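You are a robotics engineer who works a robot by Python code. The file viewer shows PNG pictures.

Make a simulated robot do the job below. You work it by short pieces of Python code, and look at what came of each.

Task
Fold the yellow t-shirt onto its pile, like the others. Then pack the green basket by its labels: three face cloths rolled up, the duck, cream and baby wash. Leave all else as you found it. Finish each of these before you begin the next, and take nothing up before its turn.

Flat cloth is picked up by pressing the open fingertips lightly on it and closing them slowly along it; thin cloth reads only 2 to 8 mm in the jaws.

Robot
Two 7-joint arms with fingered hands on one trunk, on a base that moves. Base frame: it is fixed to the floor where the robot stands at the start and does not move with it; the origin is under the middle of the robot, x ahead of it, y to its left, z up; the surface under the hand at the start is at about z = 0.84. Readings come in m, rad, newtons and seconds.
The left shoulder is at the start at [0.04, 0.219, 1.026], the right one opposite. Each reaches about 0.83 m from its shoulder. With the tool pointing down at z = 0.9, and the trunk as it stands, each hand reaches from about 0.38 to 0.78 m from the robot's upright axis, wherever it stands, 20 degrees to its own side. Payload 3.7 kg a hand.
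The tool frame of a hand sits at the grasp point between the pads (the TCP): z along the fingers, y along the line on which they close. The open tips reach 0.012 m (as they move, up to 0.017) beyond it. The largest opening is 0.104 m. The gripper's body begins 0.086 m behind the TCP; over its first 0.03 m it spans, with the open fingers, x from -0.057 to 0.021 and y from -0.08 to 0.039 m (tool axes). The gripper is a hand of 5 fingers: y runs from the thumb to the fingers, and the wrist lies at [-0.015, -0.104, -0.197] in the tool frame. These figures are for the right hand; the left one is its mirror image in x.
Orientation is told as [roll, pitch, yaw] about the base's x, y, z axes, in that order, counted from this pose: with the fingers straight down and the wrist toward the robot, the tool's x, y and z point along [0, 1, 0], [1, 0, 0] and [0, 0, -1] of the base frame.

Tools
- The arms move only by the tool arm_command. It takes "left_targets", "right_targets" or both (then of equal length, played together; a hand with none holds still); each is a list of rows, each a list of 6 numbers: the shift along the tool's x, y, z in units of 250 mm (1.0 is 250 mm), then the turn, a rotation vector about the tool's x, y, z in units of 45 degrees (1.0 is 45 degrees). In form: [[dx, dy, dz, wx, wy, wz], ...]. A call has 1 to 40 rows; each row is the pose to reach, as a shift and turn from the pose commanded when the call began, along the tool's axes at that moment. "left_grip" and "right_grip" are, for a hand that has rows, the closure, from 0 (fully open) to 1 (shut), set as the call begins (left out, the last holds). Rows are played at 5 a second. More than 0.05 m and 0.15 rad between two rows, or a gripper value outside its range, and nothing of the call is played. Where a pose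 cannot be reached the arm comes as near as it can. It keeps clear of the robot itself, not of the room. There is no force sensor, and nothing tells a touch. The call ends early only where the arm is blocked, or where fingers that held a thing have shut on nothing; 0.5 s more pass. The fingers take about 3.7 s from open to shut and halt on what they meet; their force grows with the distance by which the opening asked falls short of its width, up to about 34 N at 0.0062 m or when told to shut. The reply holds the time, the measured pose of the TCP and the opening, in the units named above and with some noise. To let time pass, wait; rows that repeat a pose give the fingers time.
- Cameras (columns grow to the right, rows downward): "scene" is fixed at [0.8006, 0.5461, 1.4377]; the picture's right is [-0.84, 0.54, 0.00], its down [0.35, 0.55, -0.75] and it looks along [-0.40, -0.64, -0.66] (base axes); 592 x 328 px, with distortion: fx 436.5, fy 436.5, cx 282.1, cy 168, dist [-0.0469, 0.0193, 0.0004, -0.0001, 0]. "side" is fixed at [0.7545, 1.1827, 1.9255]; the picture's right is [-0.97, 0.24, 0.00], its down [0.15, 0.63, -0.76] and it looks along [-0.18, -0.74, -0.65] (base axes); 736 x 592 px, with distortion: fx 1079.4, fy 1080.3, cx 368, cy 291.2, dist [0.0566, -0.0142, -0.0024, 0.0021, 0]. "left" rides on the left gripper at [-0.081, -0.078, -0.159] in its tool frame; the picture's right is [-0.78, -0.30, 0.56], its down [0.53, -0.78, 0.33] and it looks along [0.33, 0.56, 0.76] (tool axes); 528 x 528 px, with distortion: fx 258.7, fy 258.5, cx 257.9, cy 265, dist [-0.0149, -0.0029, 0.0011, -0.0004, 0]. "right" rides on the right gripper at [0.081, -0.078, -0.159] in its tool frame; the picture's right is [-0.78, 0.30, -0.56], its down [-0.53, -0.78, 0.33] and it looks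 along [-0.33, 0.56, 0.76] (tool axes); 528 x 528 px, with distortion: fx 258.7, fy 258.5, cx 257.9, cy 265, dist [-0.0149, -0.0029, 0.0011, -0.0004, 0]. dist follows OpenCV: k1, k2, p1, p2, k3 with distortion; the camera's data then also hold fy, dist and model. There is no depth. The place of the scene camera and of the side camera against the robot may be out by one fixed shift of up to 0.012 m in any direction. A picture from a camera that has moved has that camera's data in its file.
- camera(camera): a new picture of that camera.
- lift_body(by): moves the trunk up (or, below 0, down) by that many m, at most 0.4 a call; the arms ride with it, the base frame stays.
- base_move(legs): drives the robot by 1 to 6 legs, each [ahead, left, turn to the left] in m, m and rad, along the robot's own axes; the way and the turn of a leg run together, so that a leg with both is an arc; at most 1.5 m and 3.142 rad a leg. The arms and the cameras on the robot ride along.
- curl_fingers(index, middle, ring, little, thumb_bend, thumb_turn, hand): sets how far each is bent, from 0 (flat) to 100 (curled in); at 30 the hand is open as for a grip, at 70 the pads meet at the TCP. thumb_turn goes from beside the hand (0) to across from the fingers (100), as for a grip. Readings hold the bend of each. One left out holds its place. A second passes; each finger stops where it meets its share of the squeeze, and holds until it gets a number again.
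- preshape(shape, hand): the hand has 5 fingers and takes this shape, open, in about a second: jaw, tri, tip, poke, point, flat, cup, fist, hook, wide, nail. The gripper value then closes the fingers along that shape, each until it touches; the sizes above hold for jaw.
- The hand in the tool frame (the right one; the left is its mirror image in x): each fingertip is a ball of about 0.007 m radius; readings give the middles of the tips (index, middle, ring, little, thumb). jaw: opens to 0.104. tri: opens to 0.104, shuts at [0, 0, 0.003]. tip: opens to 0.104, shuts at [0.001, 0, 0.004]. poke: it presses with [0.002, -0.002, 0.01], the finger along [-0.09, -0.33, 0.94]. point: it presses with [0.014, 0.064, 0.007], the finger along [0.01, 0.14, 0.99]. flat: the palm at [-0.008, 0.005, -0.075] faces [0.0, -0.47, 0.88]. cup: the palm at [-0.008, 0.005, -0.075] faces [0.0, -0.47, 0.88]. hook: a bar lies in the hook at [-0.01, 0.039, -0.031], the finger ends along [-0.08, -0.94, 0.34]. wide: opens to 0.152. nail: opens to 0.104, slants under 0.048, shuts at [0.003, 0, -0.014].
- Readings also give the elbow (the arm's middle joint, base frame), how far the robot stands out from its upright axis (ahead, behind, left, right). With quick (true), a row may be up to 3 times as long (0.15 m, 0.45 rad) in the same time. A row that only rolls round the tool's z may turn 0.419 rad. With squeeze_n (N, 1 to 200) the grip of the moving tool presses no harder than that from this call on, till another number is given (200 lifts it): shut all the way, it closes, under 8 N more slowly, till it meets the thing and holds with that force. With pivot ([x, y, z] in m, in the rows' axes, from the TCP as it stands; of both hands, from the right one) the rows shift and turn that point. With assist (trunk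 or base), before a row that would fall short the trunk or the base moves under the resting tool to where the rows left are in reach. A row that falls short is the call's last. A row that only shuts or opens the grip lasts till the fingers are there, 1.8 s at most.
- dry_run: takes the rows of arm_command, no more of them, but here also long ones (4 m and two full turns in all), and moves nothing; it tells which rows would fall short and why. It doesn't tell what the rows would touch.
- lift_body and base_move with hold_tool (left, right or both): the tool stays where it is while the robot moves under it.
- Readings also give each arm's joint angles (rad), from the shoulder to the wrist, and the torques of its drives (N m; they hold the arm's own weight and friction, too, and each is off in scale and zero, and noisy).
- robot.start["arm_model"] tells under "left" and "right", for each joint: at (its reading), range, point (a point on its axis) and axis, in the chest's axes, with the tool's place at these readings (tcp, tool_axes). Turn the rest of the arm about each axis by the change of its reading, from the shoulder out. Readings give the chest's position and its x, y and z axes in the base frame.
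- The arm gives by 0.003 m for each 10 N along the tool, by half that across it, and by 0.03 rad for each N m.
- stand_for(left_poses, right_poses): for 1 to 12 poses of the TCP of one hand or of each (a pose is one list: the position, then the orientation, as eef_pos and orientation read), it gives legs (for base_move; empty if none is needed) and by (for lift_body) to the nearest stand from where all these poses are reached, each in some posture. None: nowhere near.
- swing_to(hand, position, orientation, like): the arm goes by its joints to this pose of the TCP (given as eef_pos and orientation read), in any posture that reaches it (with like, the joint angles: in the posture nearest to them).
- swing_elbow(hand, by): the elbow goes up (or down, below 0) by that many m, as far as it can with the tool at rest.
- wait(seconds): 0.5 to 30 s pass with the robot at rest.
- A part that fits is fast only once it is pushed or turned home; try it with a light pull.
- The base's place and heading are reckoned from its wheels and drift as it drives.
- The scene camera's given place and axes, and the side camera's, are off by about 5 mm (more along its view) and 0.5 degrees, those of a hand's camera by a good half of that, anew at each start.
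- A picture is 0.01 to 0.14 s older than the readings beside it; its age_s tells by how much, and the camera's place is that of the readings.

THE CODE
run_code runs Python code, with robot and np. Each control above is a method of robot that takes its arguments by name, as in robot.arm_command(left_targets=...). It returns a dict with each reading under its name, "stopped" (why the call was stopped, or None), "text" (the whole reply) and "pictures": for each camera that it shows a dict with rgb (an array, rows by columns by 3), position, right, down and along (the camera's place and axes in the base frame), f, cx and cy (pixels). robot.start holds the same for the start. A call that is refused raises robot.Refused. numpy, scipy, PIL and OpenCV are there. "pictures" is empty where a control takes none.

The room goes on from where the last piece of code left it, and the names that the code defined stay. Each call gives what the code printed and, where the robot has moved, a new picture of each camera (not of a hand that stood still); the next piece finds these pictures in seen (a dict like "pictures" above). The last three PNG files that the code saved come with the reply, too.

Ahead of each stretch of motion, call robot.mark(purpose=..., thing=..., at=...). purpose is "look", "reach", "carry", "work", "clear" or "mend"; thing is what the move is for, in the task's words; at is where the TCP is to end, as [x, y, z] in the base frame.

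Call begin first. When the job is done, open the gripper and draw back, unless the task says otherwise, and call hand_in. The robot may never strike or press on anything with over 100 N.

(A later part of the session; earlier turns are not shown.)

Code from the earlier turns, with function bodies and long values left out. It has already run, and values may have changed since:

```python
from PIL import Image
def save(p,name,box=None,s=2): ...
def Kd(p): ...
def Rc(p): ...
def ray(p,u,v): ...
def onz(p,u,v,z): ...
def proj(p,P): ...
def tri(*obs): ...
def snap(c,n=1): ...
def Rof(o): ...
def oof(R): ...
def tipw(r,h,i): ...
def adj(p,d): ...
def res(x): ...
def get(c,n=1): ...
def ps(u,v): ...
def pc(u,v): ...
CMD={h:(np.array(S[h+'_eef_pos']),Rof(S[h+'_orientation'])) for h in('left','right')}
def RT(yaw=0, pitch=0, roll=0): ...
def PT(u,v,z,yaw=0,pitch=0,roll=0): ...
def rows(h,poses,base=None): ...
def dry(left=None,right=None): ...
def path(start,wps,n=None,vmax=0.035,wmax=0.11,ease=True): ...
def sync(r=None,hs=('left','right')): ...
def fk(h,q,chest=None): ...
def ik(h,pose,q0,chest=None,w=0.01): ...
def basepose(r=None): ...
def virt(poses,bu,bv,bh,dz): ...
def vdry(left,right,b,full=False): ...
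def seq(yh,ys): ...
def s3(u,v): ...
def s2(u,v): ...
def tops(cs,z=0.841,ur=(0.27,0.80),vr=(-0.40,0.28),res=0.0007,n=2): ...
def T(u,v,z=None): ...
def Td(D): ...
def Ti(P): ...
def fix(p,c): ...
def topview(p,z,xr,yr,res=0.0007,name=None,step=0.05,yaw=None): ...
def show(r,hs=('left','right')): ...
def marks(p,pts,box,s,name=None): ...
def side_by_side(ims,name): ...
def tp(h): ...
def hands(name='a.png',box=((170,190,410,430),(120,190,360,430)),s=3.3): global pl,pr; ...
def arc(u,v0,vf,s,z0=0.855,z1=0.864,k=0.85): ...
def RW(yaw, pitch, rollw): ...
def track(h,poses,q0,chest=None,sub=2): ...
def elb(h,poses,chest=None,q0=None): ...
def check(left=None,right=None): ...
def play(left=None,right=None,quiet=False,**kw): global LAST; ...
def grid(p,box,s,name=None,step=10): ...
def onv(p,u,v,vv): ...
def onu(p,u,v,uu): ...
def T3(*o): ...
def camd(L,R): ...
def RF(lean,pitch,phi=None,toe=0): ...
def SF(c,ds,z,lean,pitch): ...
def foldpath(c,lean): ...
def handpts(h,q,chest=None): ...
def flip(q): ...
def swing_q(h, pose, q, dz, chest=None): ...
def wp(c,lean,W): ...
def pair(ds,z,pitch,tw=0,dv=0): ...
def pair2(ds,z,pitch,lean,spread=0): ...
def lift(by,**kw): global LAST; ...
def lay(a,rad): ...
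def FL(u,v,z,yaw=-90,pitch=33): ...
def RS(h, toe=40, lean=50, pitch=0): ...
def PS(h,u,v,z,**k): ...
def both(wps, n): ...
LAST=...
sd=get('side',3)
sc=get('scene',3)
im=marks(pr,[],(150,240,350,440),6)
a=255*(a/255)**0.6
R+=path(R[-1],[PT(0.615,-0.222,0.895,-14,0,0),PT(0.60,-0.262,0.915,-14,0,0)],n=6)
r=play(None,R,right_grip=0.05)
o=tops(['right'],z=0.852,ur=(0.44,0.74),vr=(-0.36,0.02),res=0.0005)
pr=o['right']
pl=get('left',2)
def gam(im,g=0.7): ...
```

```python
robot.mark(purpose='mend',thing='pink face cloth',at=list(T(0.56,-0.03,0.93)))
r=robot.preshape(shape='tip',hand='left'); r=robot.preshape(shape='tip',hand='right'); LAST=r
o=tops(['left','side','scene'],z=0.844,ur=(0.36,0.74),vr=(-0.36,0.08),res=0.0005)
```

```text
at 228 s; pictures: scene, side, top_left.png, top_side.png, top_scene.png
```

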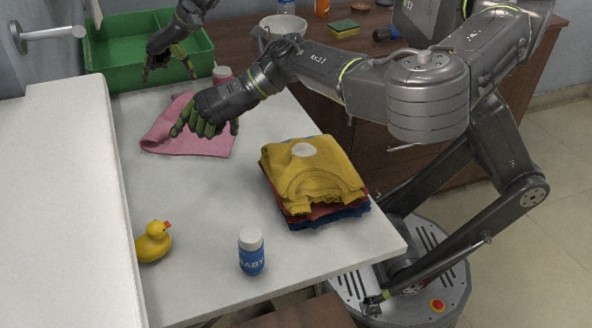

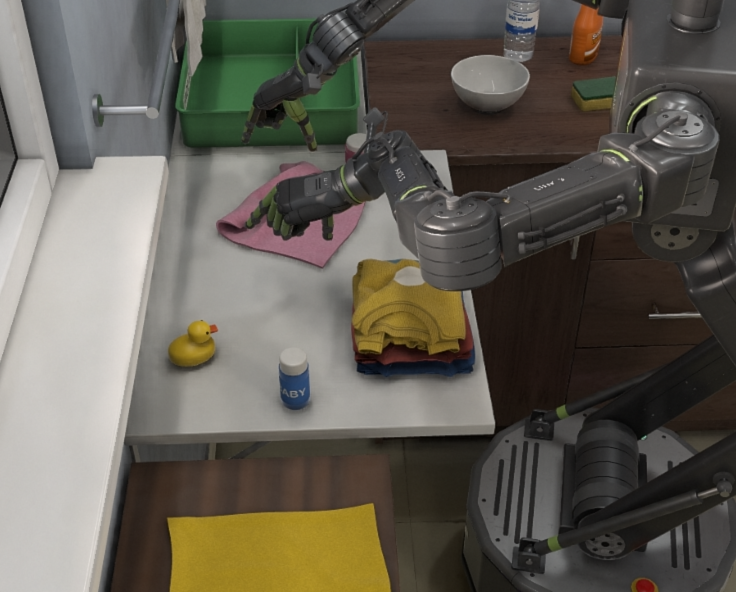

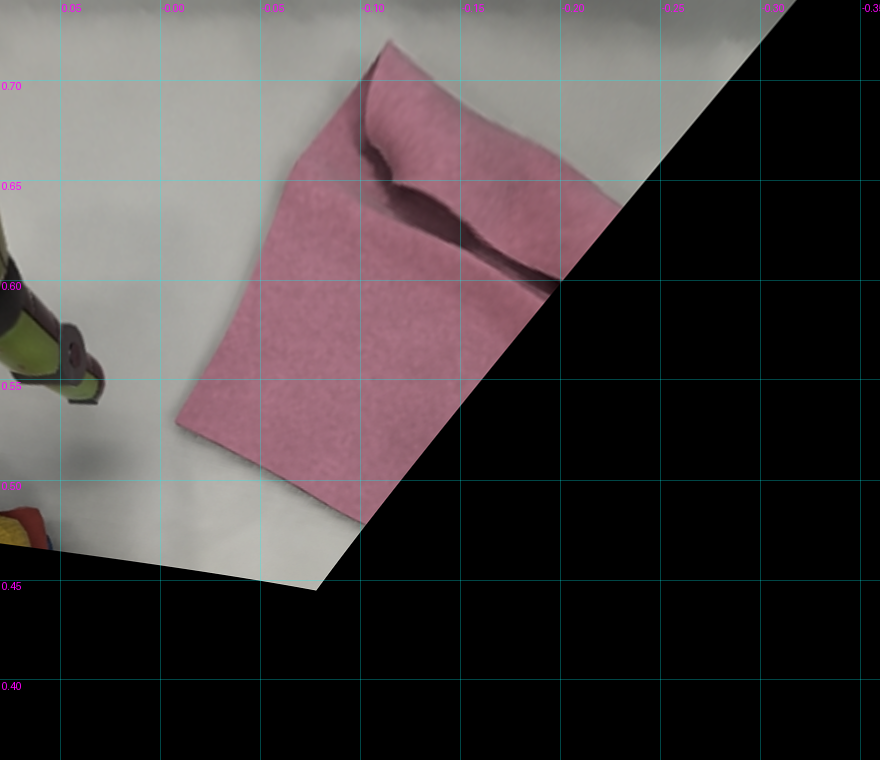

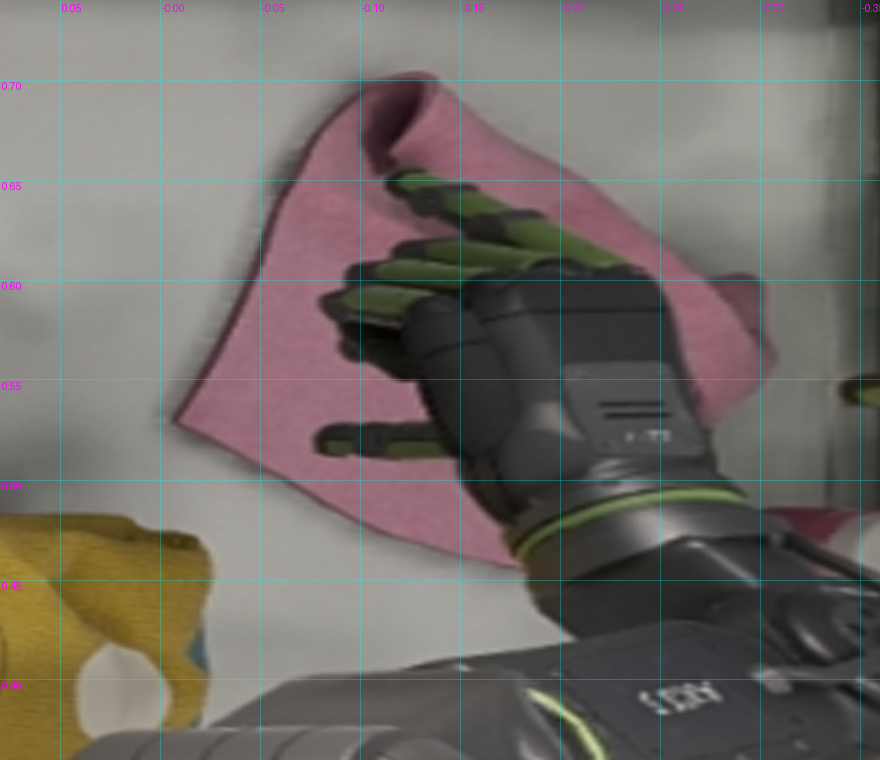

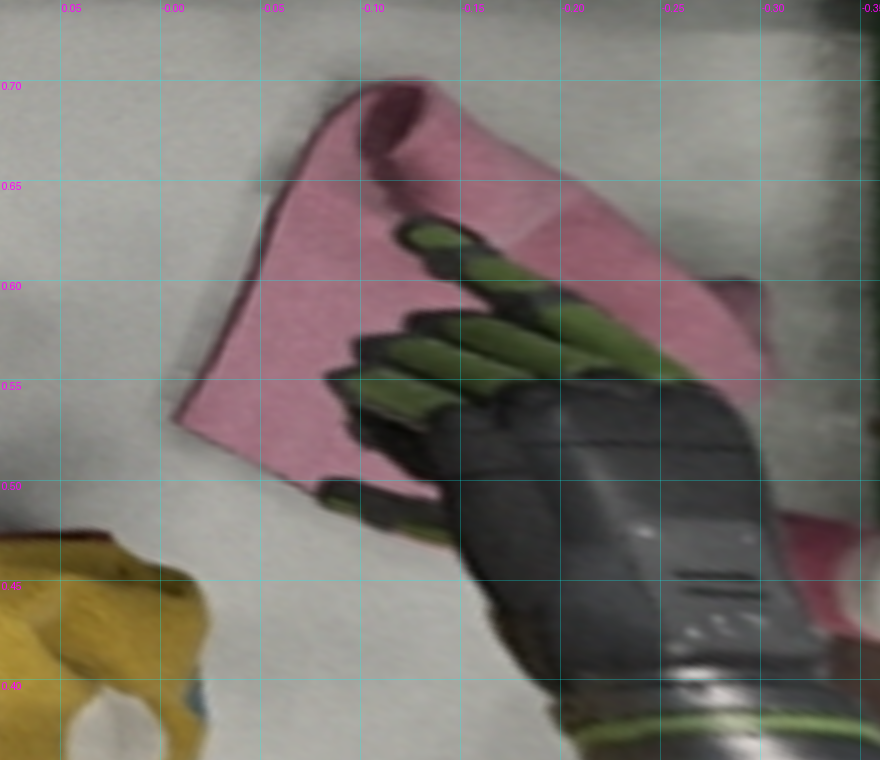

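```python
robot.mark(purpose='mend',thing='pink face cloth',at=list(T(0.55,-0.049,0.856)))
L=path(CMD['left'],[PT(0.55,-0.045,0.895,-27,0,-30),PT(0.55,-0.049,0.868,-27,0,-30)],n=12)+[PT(0.55,-0.049,z,-27,0,-30) for z in (0.860,0.8555)]
R=path(CMD['right'],[PT(0.52,-0.225,0.915,-18,0,0),PT(0.489,-0.215,0.89,-18,0,0),PT(0.489,-0.215,0.868,-18,0,0)],n=12)+[PT(0.489,-0.215,z,-18,0,0) for z in (0.860,0.8545)]
print(camd(L,R))
if check(L,R):
    r=play(L,R,left_grip=0.66,right_grip=0.66)
    hands('a.png',box=((130,180,430,480),(100,180,400,480)),s=3)
```

```text
[0.16 0.15 0.14 0.13 0.12 0.12 0.11 0.11 0.12 0.12 0.12 0.12 0.12 0.12]
left elbow lowest [0.3826 0.3238 1.1583] last [0.3826 0.3238 1.1583] v range 0.3238 0.3603 wrist last [0.5076 0.0979 1.0187] maxerr 0.0000 q [ 1.54  0.67 -2.05  1.57  1.31 -0.28  1.04]
right elbow lowest [ 0.2457 -0.4147  1.1905] last [ 0.2457 -0.4147  1.1905] v range -0.4195 -0.3992 wrist last [ 0.3849 -0.1969  1.0517] maxerr 0.0000 q [ 1.66  0.48 -2.1   1.79  0.81 -1.08  1.75]
every row is in reach
left T [ 0.55   -0.0499  0.8566] err [ 0.     -0.0009  0.0011] ang [-0.3 -0.   0. ] w 0.0359 elbow [0.3805 0.3276 1.1539] 
   q [1.525, 0.675, -2.011, 1.583, 1.297, -0.3, 1.045] tau [9.45, 0.74, 6.87, -0.01, 0.02, 0.61, -0.37] 
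   idx [0.0004, 0.0252, 0.0038] [ 0.5718 -0.0628  0.8532] th [-0.0002, -0.0259, 0.0028] [ 0.5262 -0.0396  0.8542] [56.0, 93.0, 95.0, 96.0, 57.0, 100.0]
right T [ 0.4893 -0.2155  0.8576] err [ 0.0003 -0.0005  0.0031] ang [-0.1 -0.5  0.1] w 0.0329 elbow [ 0.2423 -0.4148  1.1949] 
   q [1.681, 0.482, -2.112, 1.808, 0.803, -1.077, 1.765] tau [12.37, -0.44, 4.22, -0.93, -0.26, 0.15, 0.01] 
   idx [-0.0008, 0.0244, 0.004] [ 0.5123 -0.2238  0.8538] th [0.0001, -0.0249, 0.0037] [ 0.4656 -0.2078  0.8537] [56.0, 93.0, 95.0, 96.0, 57.0, 100.0]
at 232 s; pictures: scene, right, left, side, a.png
```

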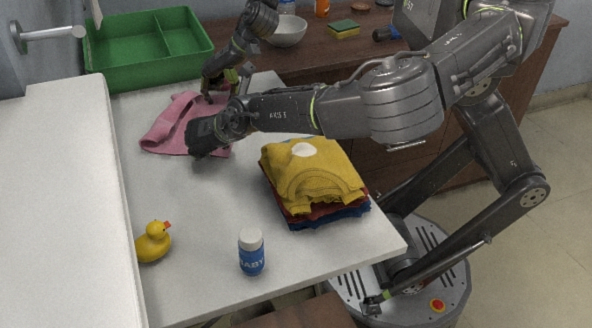

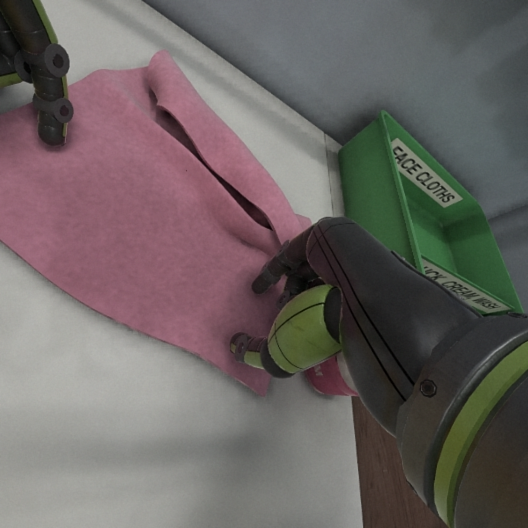

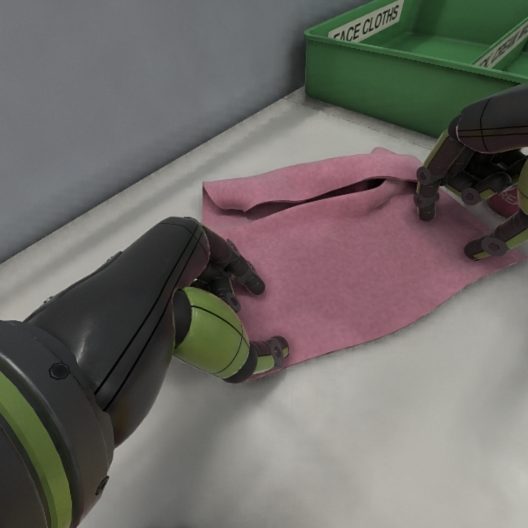

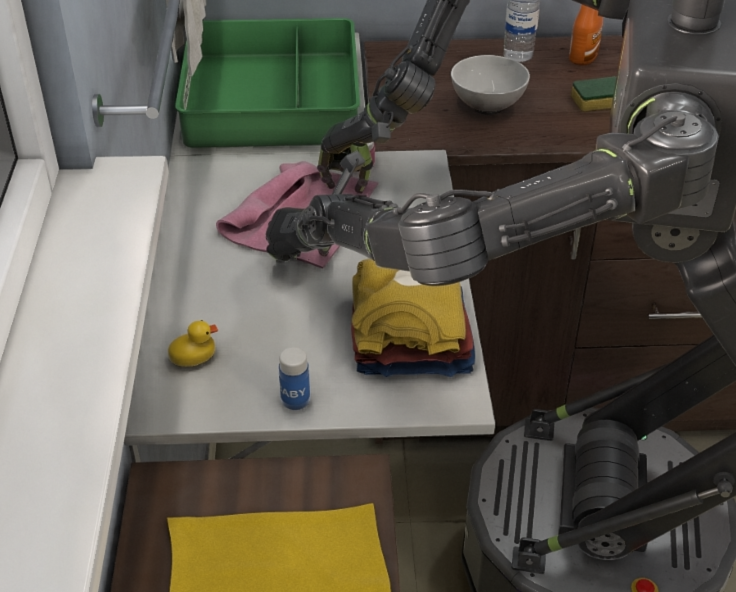

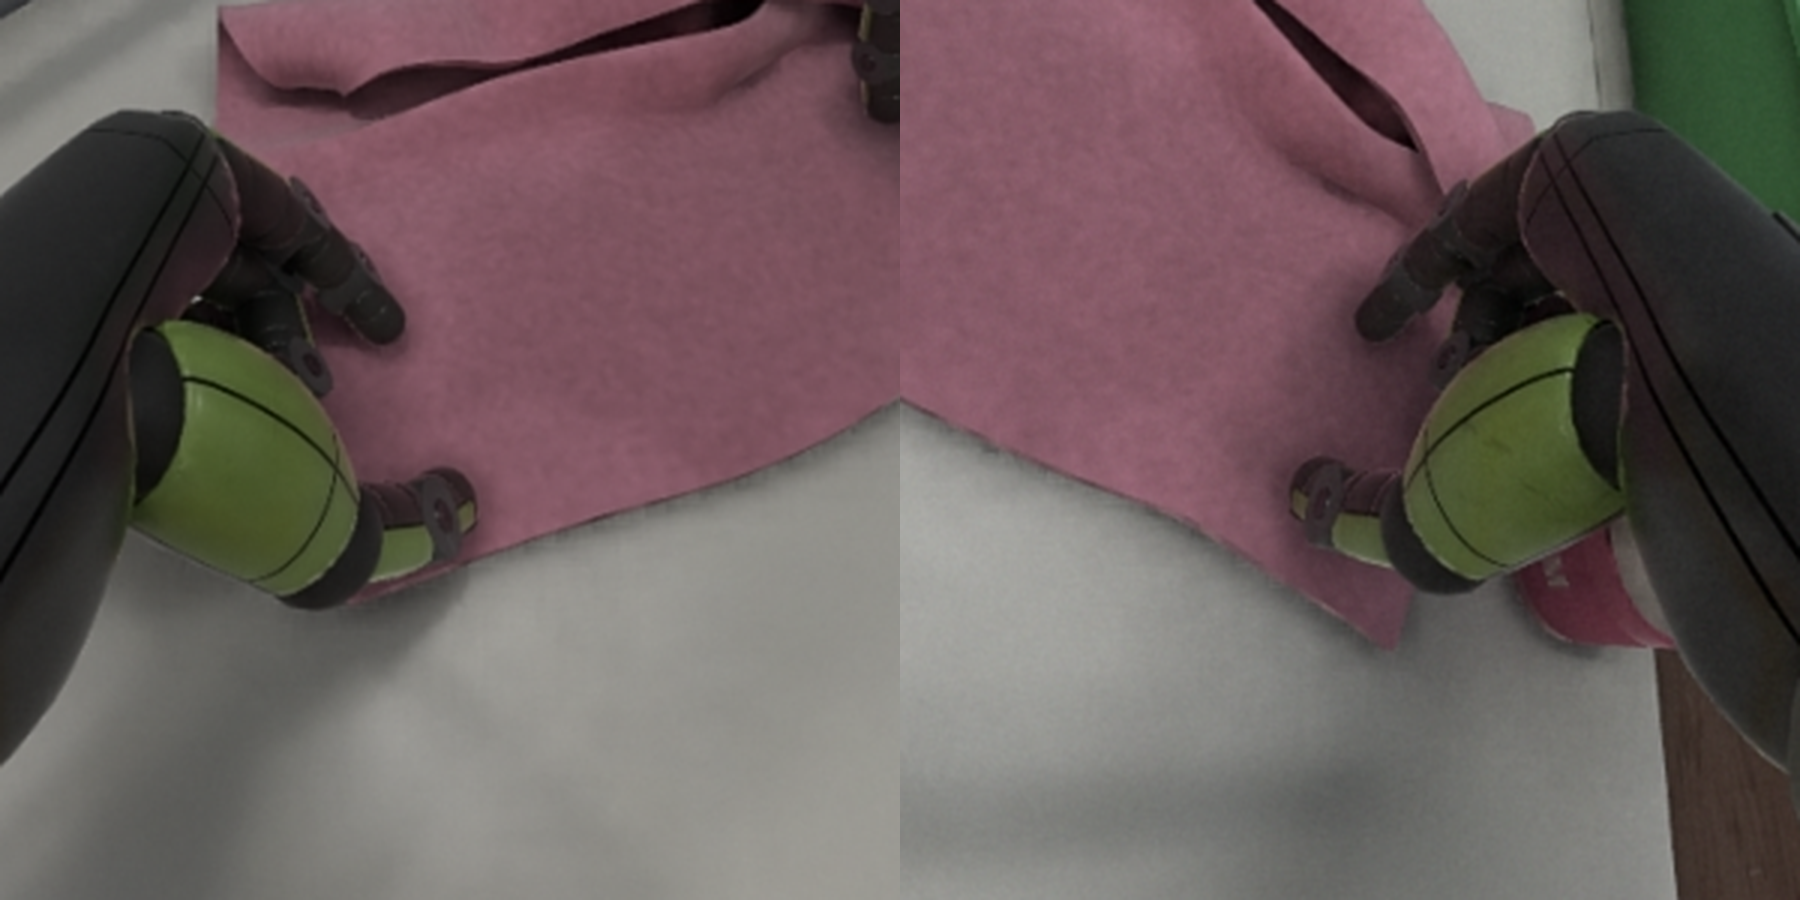

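```python
L=[PT(0.55,-0.049,0.854,-27,0,-30)]*7; R=[PT(0.489,-0.215,0.8545,-18,0,0)]*7
r=play(L,R,left_grip=1,right_grip=1)
L=path(CMD['left'],[PT(0.553,-0.048,0.90,-25,0,-30),PT(0.555,-0.045,1.0,-14,0,-30),PT(0.52,-0.046,1.15,0,0,-30)],n=14)
R=path(CMD['right'],[PT(0.495,-0.218,0.90,-18,0,0),PT(0.52,-0.224,1.0,-10,0,0),PT(0.52,-0.229,1.15,0,0,0)],n=14)
print(camd(L,R))
if check(L,R):
    r=play(L,R)
    hands('a.png',box=((180,150,528,528),(0,150,348,528)),s=2.6)
```

```text
left T [ 0.5505 -0.0504  0.857 ] err [ 0.0005 -0.0014  0.003 ] ang [-0.5 -0.1  0. ] w 0.0 elbow [0.3803 0.3273 1.153 ] 
   q [1.524, 0.675, -2.009, 1.58, 1.299, -0.298, 1.045] tau [8.57, 1.01, 5.52, 0.0, -0.12, 0.08, -0.48] 
   idx [-0.0009, 0.0095, 0.0059] [ 0.5573 -0.058   0.8524] th [-0.0005, -0.0083, 0.0059] [ 0.5416 -0.0496  0.8521] [64.0, 93.0, 95.0, 96.0, 70.0, 100.0]
right T [ 0.4893 -0.2151  0.8578] err [ 0.0003 -0.0001  0.0033] ang [-0.1 -0.5  0.1] w 0.0 elbow [ 0.2423 -0.4148  1.1949] 
   q [1.681, 0.482, -2.112, 1.806, 0.805, -1.075, 1.763] tau [12.38, 0.16, 3.32, -1.32, -0.47, -0.11, 0.09] 
   idx [0.0022, 0.0056, 0.0046] [ 0.4953 -0.2147  0.8533] th [0.0007, -0.0099, 0.0026] [ 0.4801 -0.2114  0.8551] [68.0, 95.0, 97.0, 98.0, 69.0, 100.0]
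[0.12 0.12 0.12 0.12 0.12 0.12 0.12 0.12 0.12 0.12 0.12 0.12 0.11 0.11]
left elbow lowest [0.3795 0.3294 1.1617] last [0.3415 0.3492 1.2989] v range 0.3294 0.3544 wrist last [0.4156 0.0656 1.3133] maxerr 0.0000 q [ 2.11  0.73 -1.77  1.93  1.37 -1.06  1.72]
right elbow lowest [ 0.2427 -0.4152  1.2035] last [ 0.1871 -0.4262  1.3202] v range -0.4297 -0.4152 wrist last [ 0.4155 -0.2439  1.3472] maxerr 0.0000 q [ 2.14  0.57 -1.84  1.58  1.59 -1.16  0.82]
every row is in reach
left T [ 0.5195 -0.0459  1.1507] err [-0.0005  0.0001  0.0007] ang [-0.2  0.2 -0. ] w 0.0 elbow [0.3408 0.3512 1.2981] 
   q [2.107, 0.737, -1.758, 1.932, 1.368, -1.066, 1.724] tau [7.79, -1.68, 7.46, -2.91, -0.78, 0.45, -0.3] 
   idx [-0.0036, 0.0026, 0.0044] [ 0.5221 -0.0512  1.1487] th [0.0031, -0.0062, 0.0013] [ 0.5133 -0.0439  1.148 ] [69.0, 97.0, 99.0, 100.0, 67.0, 100.0]
right T [ 0.5184 -0.229   1.1515] err [-0.0016  0.      0.0015] ang [-0.2 -0.2 -0.2] w 0.0 elbow [ 0.1839 -0.4281  1.3209] 
   q [2.15, 0.579, -1.826, 1.595, 1.581, -1.173, 0.829] tau [14.05, -0.95, 5.72, -3.25, -0.45, 0.62, 0.07] 
   idx [0.0013, 0.0055, 0.0055] [ 0.5239 -0.2277  1.146 ] th [0.0014, -0.0087, 0.0031] [ 0.5097 -0.2276  1.1484] [68.0, 100.0, 100.0, 100.0, 70.0, 100.0]
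at 239 s; pictures: scene, right, left, side, a.png
```

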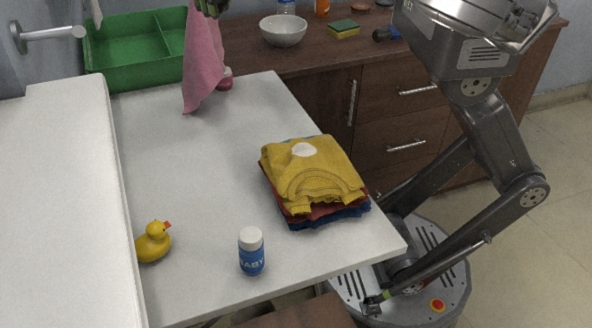

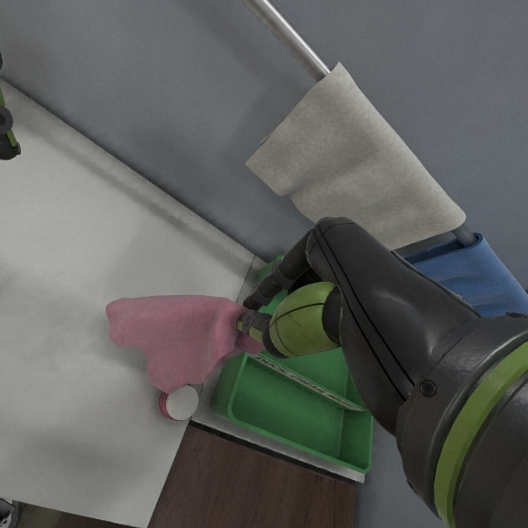

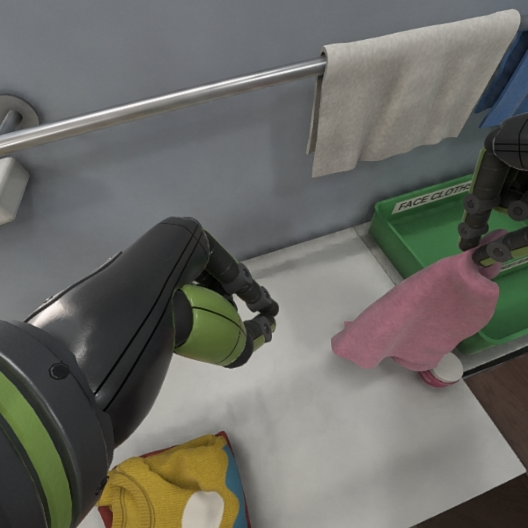

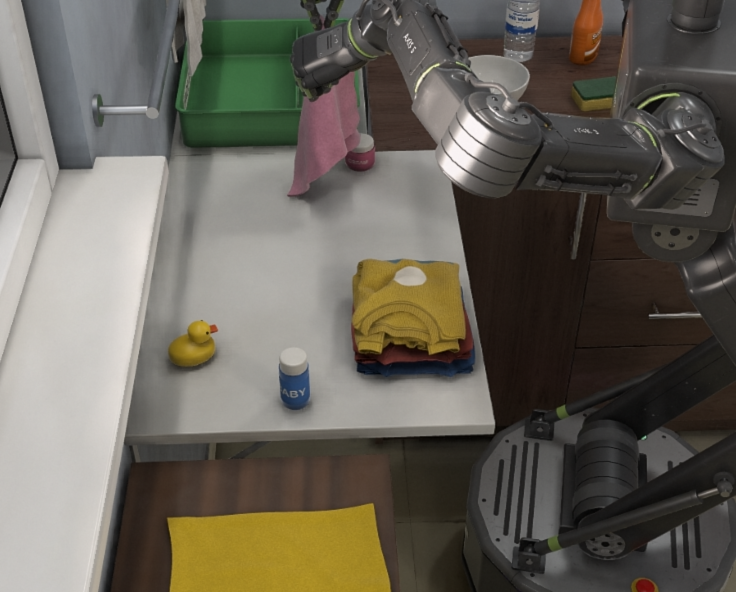

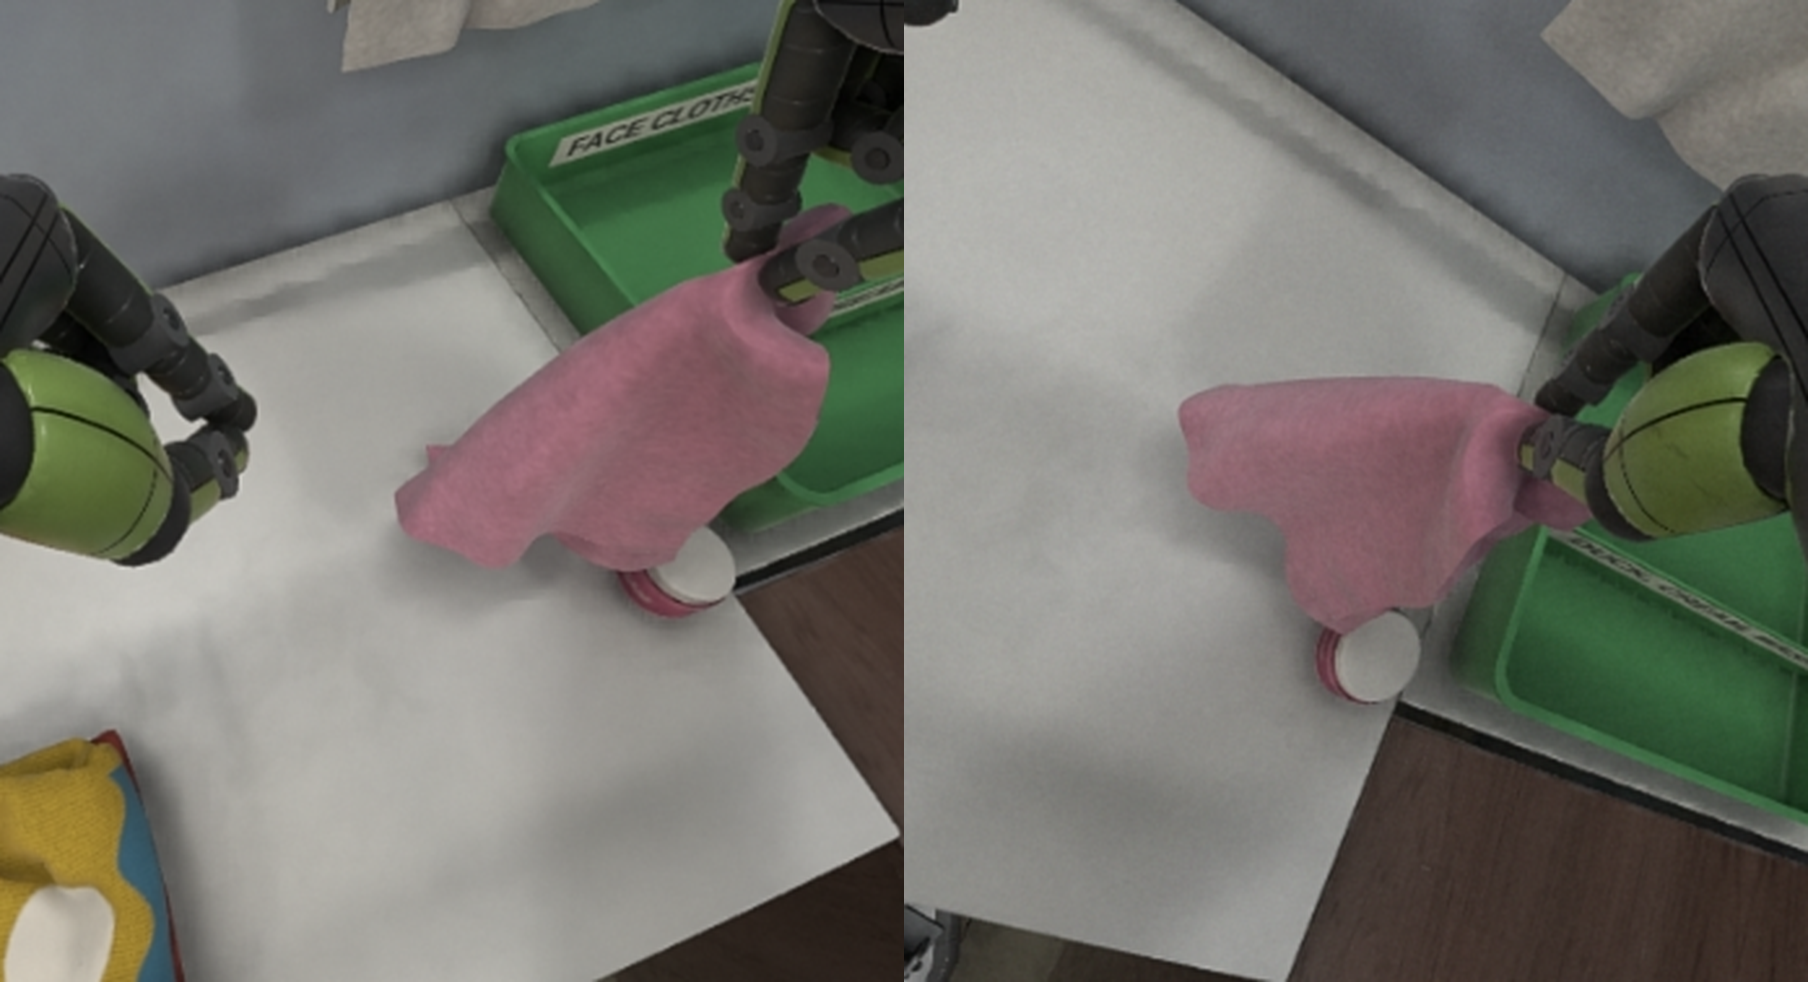

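```python
pl=get('left',3); pr=get('right',3); sd=get('side',3); sc=get('scene',3)
side_by_side([gam(grid(pl,(320,215,528,400),4.4)),gam(grid(pr,(90,275,290,420),4.6))],'a.png')
side_by_side([gam(grid(sd,(275,50,385,205),6.5)),gam(grid(sc,(170,0,250,125),8))],'b.png')
```

```text
at 239 s; pictures: a.png, b.png
```

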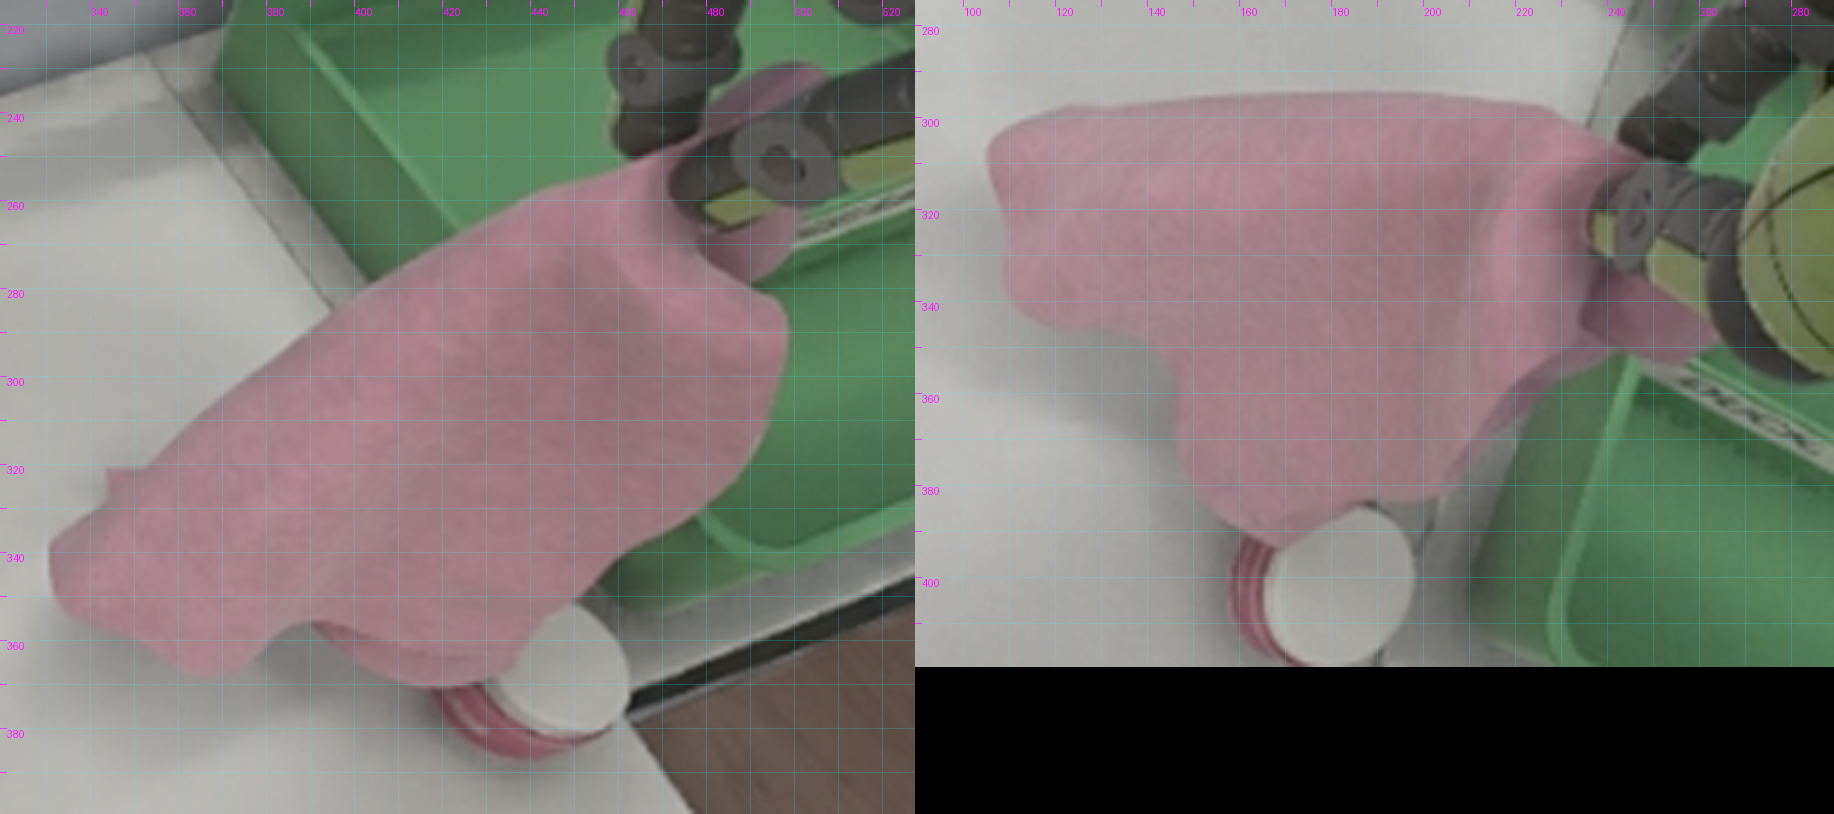

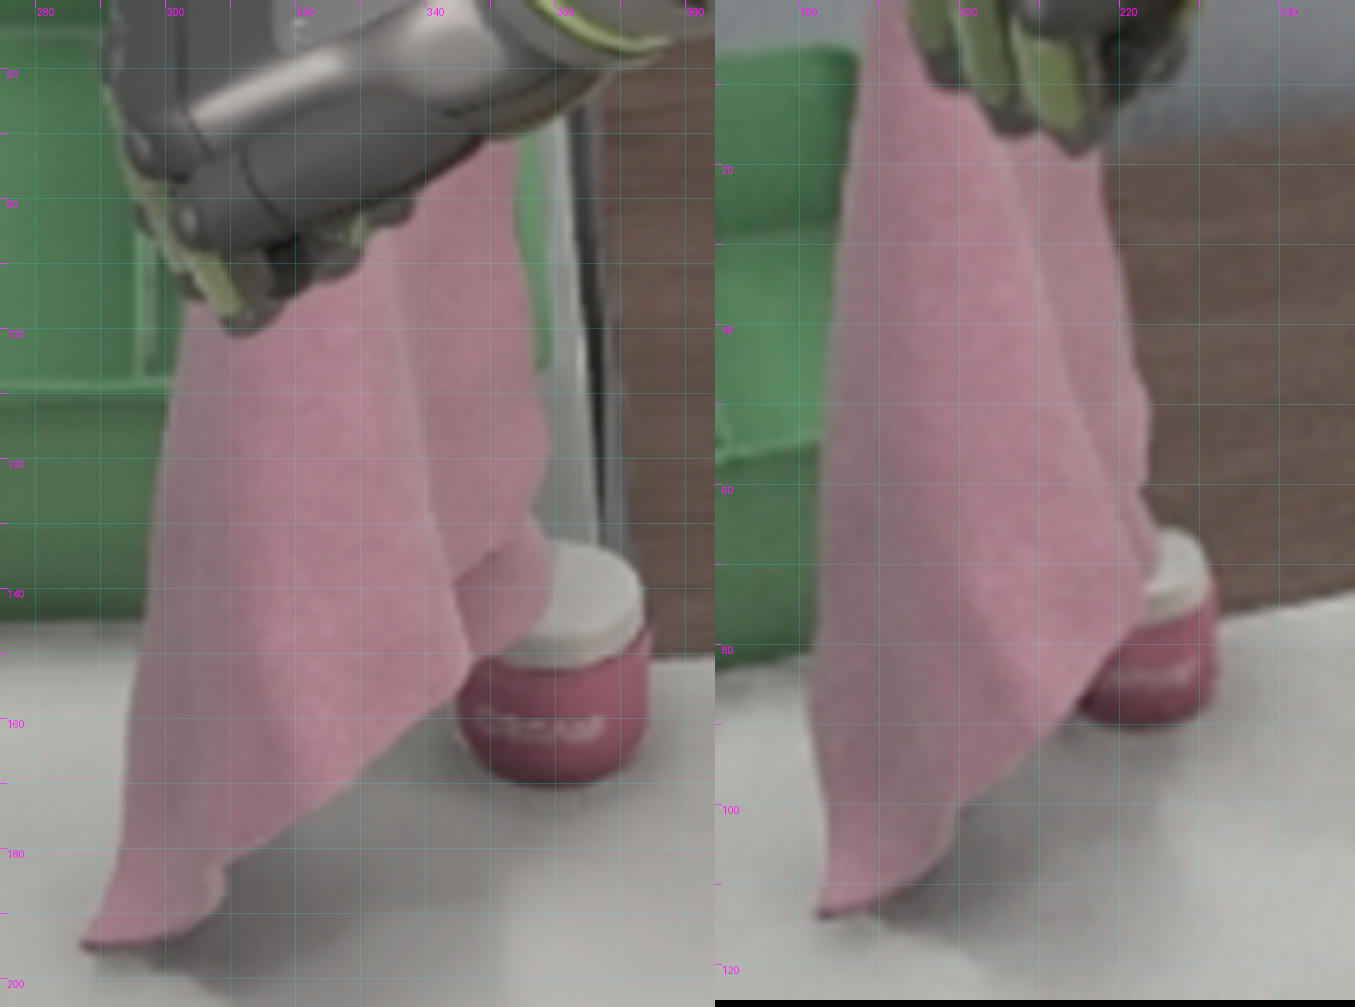

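```python
print('B?',T3((pl,434,367),(pr,167,393)),T3((pl,434,367),(sd,359,118)),T3((pr,167,393),(sd,359,118),(sc,224,52)))
print('B2',T3((pl,434,367),(sd,355.5,129)),T3((pr,167,393),(sd,355.5,129)))
print('C',T3((pl,343,321),(sd,287,194.5),(sc,182,113.5)))
print('bump',T3((pl,368,367),(sd,347,151),(pr,118,345)))
print('valley',T3((pl,391,356),(pr,143,352)))
print('edge',T3((pl,485,325),(pr,203,381)),T3((pl,498,287),(pr,216,358)))
print('D side',T3((pl,420,370),(sd,358,144)),T3((pl,420,370),(pr,155,386)))
```

```text
B? (array([ 0.4593, -0.2603,  0.9298]), [0.001, 0.001]) (array([ 0.4598, -0.2359,  0.9734]), [0.0031, 0.0031]) (array([ 0.4608, -0.2513,  0.9628]), [0.0026, 0.002, 0.0013])
B2 (array([ 0.4631, -0.2549,  0.9402]), [0.0052, 0.0052]) (array([ 0.464 , -0.2583,  0.9381]), [0.0042, 0.0042])
C (array([ 0.5875, -0.2048,  0.8444]), [0.0011, 0.0004, 0.0008])
bump (array([ 0.4852, -0.171 ,  0.951 ]), [0.0033, 0.0012, 0.0026])
valley (array([ 0.4888, -0.2032,  0.953 ]), [0.001, 0.001])
edge (array([ 0.4691, -0.2396,  1.0838]), [0.0004, 0.0004]) (array([ 0.48  , -0.2181,  1.1447]), [0.003, 0.003])
D side (array([ 0.4631, -0.2473,  0.9157]), [0.0013, 0.0013]) (array([ 0.4621, -0.2432,  0.9235]), [0.0007, 0.0007])
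at 239 s; pictures: none, as the robot has not moved
```

```python
for tgt in ((0.56,-0.16,1.21,-70,0,-15),(0.56,-0.16,1.21,-70,-20,-20),(0.55,-0.17,1.21,-80,-25,-15)):
    R=path(CMD['right'],[PT(*tgt)],n=16)
    L=path(CMD['left'],[PT(0.49,0.03,1.09,15,0,-45),PS('left',0.47,-0.01,1.03,toe=40,lean=60)],n=16)
    print(tgt,camd(L,R).min()); check(L,R)
print([j['range'] for j in robot.start['arm_model']['right']['joints']] if 'joints' in robot.start['arm_model']['right'] else robot.start['arm_model']['right'])
```

```text
(0.56, -0.16, 1.21, -70, 0, -15) 0.12
left elbow lowest [0.3777 0.3326 1.1477] last [0.3777 0.3326 1.1477] v range 0.3326 0.4361 wrist last [0.2754 0.0593 1.1156] maxerr 0.0002 q [ 1.48  0.7  -1.75  2.46  0.21 -1.78  3.  ]
right elbow lowest [ 0.2756 -0.1449  1.2931] last [ 0.2757 -0.1612  1.3022] v range -0.4177 -0.1449 wrist last [ 0.5391 -0.091   1.4108] maxerr 0.0416 q [ 2.06 -0.35 -2.08  0.18  1.62 -2.01  1.21]
right hand would fall short: row 15, 16, 17 (row 15: joint 2 at its end (1 is at the shoulder); short by 0.005 m and 0.07 rad; no clear posture reaches the last pose from here; it does with the base 0.1 m ahead and 0.0 to the left; it does with the tool turned by [0.087, -0.524, 0.0] rad about the base axes; with assist the robot looks for a place from which the rows are in reach)
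(0.56, -0.16, 1.21, -70, -20, -20) 0.12
left elbow lowest [0.3777 0.3326 1.1477] last [0.3777 0.3326 1.1477] v range 0.3326 0.4361 wrist last [0.2754 0.0593 1.1156] maxerr 0.0002 q [ 1.48  0.7  -1.75  2.46  0.21 -1.78  3.  ]
right elbow lowest [ 0.2795 -0.1715  1.2983] last [ 0.2772 -0.1655  1.3009] v range -0.4168 -0.1655 wrist last [ 0.5407 -0.1136  1.419 ] maxerr 0.0298 q [ 2.04 -0.33 -1.96  0.12  1.77 -2.01  1.07]
right hand would fall short: row 13, 14, 15, 16, 17 (row 13: the arm is stretched; short by 0.009 m and 0.105 rad; no clear posture reaches the last pose from here; it does with the base 0.2 m ahead and 0.0 to the left; with assist the robot looks for a place from which the rows are in reach)
(0.55, -0.17, 1.21, -80, -25, -15) 0.12
left elbow lowest [0.3777 0.3326 1.1477] last [0.3777 0.3326 1.1477] v range 0.3326 0.4361 wrist last [0.2754 0.0593 1.1156] maxerr 0.0002 q [ 1.48  0.7  -1.75  2.46  0.21 -1.78  3.  ]
right elbow lowest [ 0.2809 -0.1736  1.2958] last [ 0.2789 -0.1715  1.2997] v range -0.4178 -0.1715 wrist last [ 0.5413 -0.148   1.4288] maxerr 0.0103 q [ 2.03 -0.31 -1.96  0.03  1.85 -2.01  1.22]
right hand would fall short: row 13, 14, 15, 16, 17 (row 13: joint 4, 6 at its end (1 is at the shoulder); short by 0.003 m and 0.052 rad; no clear posture reaches the last pose from here; it does with the base 0.1 m ahead and 0.0 to the left; it does with the tool turned by [0.0, -0.471, -0.227] rad about the base axes; with assist the robot looks for a place from which the rows are in reach)
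{'at': [1.76488, 0.31905, -1.23779, 1.39103, -2.02755, 1.65771, -2.15862], 'range': [[-1.15192, 2.96706], [-0.40143, 2.56563], [-2.56563, 2.56563], [0.03491, 2.51327], [-2.86234, 2.86234], [-2.00713, 2.00713], [-3.00197, 3.00197]], 'point': [[0.0383, -0.152, 0.0004], [0.0383, -0.2205, 0.0003], [0.1269, -0.2504, 0.0179], [0.3383, -0.3022, 0.0664], [0.3924, -0.2342, 0.1067], [0.47, -0.0697, 0.1876], [0.5033, -0.0696, 0.1438]], 'axis': [[0.0, -1.0, -0.0014], [0.1944, 0.0013, -0.9809], [0.9314, -0.314, 0.1842], [-0.2843, -0.3117, 0.9067], [0.3901, 0.8262, 0.4064], [-0.6605, 0.5586, -0.5016], [0.6052, 0.0007, -0.7961]], 'slides': [False, False, False, False, False, False, False], 'tcp': [0.5754, -0.0543, -0.0091], 'tool_axes': [[0.0035, 1.0, 0.0036], [1.0, -0.0035, 0.0042], [0.0042, 0.0036, -1.0]]}
at 239 s; pictures: scene, side
```

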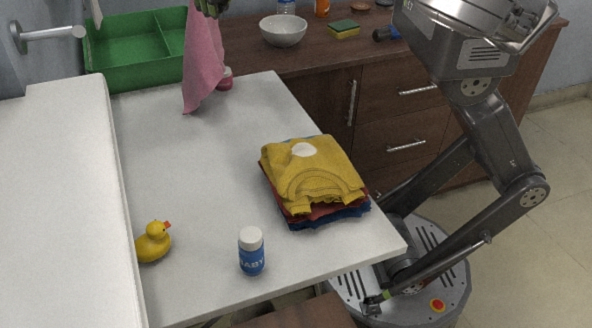

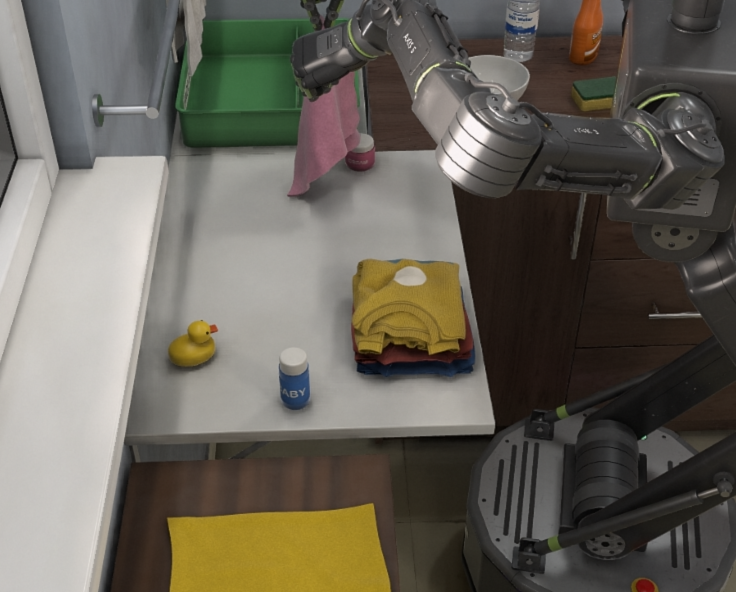

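```python
for tgt in ((0.56,-0.16,1.21,-70,0,30),(0.56,-0.17,1.21,-70,-20,30),(0.55,-0.17,1.21,-60,-15,25)):
    R=path(CMD['right'],[PT(*tgt)],n=16)
    L=path(CMD['left'],[PT(0.50,0.03,1.09,15,0,-45),PS('left',0.49,-0.01,1.03,toe=30,lean=55)],n=16)
    print(tgt,camd(L,R).min()); check(L,R)
```

```text
(0.56, -0.16, 1.21, -70, 0, 30) 0.12
left elbow lowest [0.3595 0.3688 1.1907] last [0.3595 0.3688 1.1907] v range 0.3637 0.4339 wrist last [0.3145 0.085  1.1308] maxerr 0.0000 q [ 1.67  0.83 -1.86  2.4   0.34 -1.41  2.89]
right elbow lowest [ 0.1884 -0.4249  1.322 ] last [ 0.2239 -0.3186  1.3693] v range -0.4249 -0.3186 wrist last [ 0.4194 -0.0999  1.3733] maxerr 0.0000 q [ 2.26  0.19 -1.88  1.43  1.45 -1.52  2.33]
every row is in reach
(0.56, -0.17, 1.21, -70, -20, 30) 0.12
left elbow lowest [0.3595 0.3688 1.1907] last [0.3595 0.3688 1.1907] v range 0.3637 0.4339 wrist last [0.3145 0.085  1.1308] maxerr 0.0000 q [ 1.67  0.83 -1.86  2.4   0.34 -1.41  2.89]
right elbow lowest [ 0.1893 -0.4245  1.3213] last [ 0.2167 -0.3532  1.3576] v range -0.4245 -0.3532 wrist last [ 0.4407 -0.1683  1.3992] maxerr 0.0000 q [ 2.23  0.3  -1.84  1.33  1.7  -1.42  2.24]
every row is in reach
(0.55, -0.17, 1.21, -60, -15, 25) 0.12
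left elbow lowest [0.3595 0.3688 1.1907] last [0.3595 0.3688 1.1907] v range 0.3637 0.4339 wrist last [0.3145 0.085  1.1308] maxerr 0.0000 q [ 1.67  0.83 -1.86  2.4   0.34 -1.41  2.89]
right elbow lowest [ 0.1894 -0.4244  1.3214] last [ 0.2143 -0.3545  1.3595] v range -0.4244 -0.3545 wrist last [ 0.4379 -0.1696  1.4036] maxerr 0.0000 q [ 2.23  0.31 -1.84  1.33  1.71 -1.43  2.  ]
every row is in reach
at 239 s; pictures: scene, side
```

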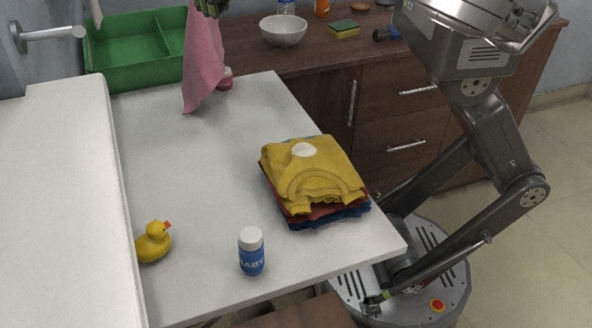

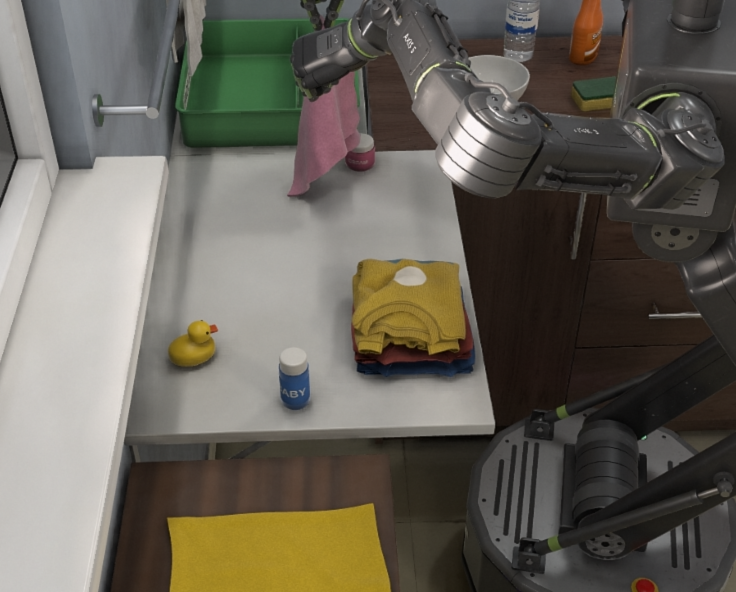

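```python
robot.mark(purpose='mend',thing='pink face cloth',at=list(T(0.48,0.0,1.03)))
R=path(CMD['right'],[PT(0.57,-0.16,1.21,-70,-15,35)],n=16)
L=path(CMD['left'],[PT(0.50,0.03,1.09,15,0,-45),PS('left',0.48,0.0,1.03,toe=30,lean=55)],n=16)
if check(L,R):
    r=play(L,R,left_grip=0.6)
```

```text
left elbow lowest [0.3535 0.3783 1.1898] last [0.3535 0.3783 1.1898] v range 0.3632 0.434 wrist last [0.3045 0.095  1.1308] maxerr 0.0000 q [ 1.67  0.87 -1.87  2.45  0.32 -1.43  2.89]
right elbow lowest [ 0.189  -0.425   1.3211] last [ 0.2197 -0.3468  1.3581] v range -0.425 -0.3468 wrist last [ 0.4312 -0.1452  1.3848] maxerr 0.0000 q [ 2.22  0.28 -1.85  1.39  1.57 -1.39  2.36]
every row is in reach
left T [0.4797 0.0015 1.0301] err [-0.0003  0.0015  0.0001] ang [-0.2 -0.1  0. ] w 0.0418 elbow [0.3518 0.3809 1.181 ] 
   q [1.627, 0.871, -1.822, 2.459, 0.319, -1.449, 2.861] tau [6.85, 0.4, 6.74, 1.19, -1.19, -0.03, -0.35] 
   idx [0.0002, 0.0277, 0.0045] [0.5055 0.0122 1.0274] th [0.0003, -0.0295, 0.0026] [ 0.4551 -0.015   1.0284] [53.0, 93.0, 95.0, 96.0, 54.0, 100.0]
right T [ 0.5686 -0.1588  1.2114] err [-0.0014  0.0012  0.0014] ang [-0.2 -0.3 -0.3] w 0.0 elbow [ 0.2161 -0.3475  1.36  ] 
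   q [2.232, 0.29, -1.841, 1.412, 1.566, -1.393, 2.377] tau [14.51, 1.43, 4.8, -3.86, -0.72, 0.28, 0.02] 
   idx [0.0013, 0.0055, 0.0055] [ 0.5741 -0.1614  1.2064] th [-0.0028, -0.0073, 0.0027] [ 0.5652 -0.1515  1.2096] [68.0, 100.0, 100.0, 100.0, 70.0, 100.0]
at 243 s; pictures: scene, right, left, side
```

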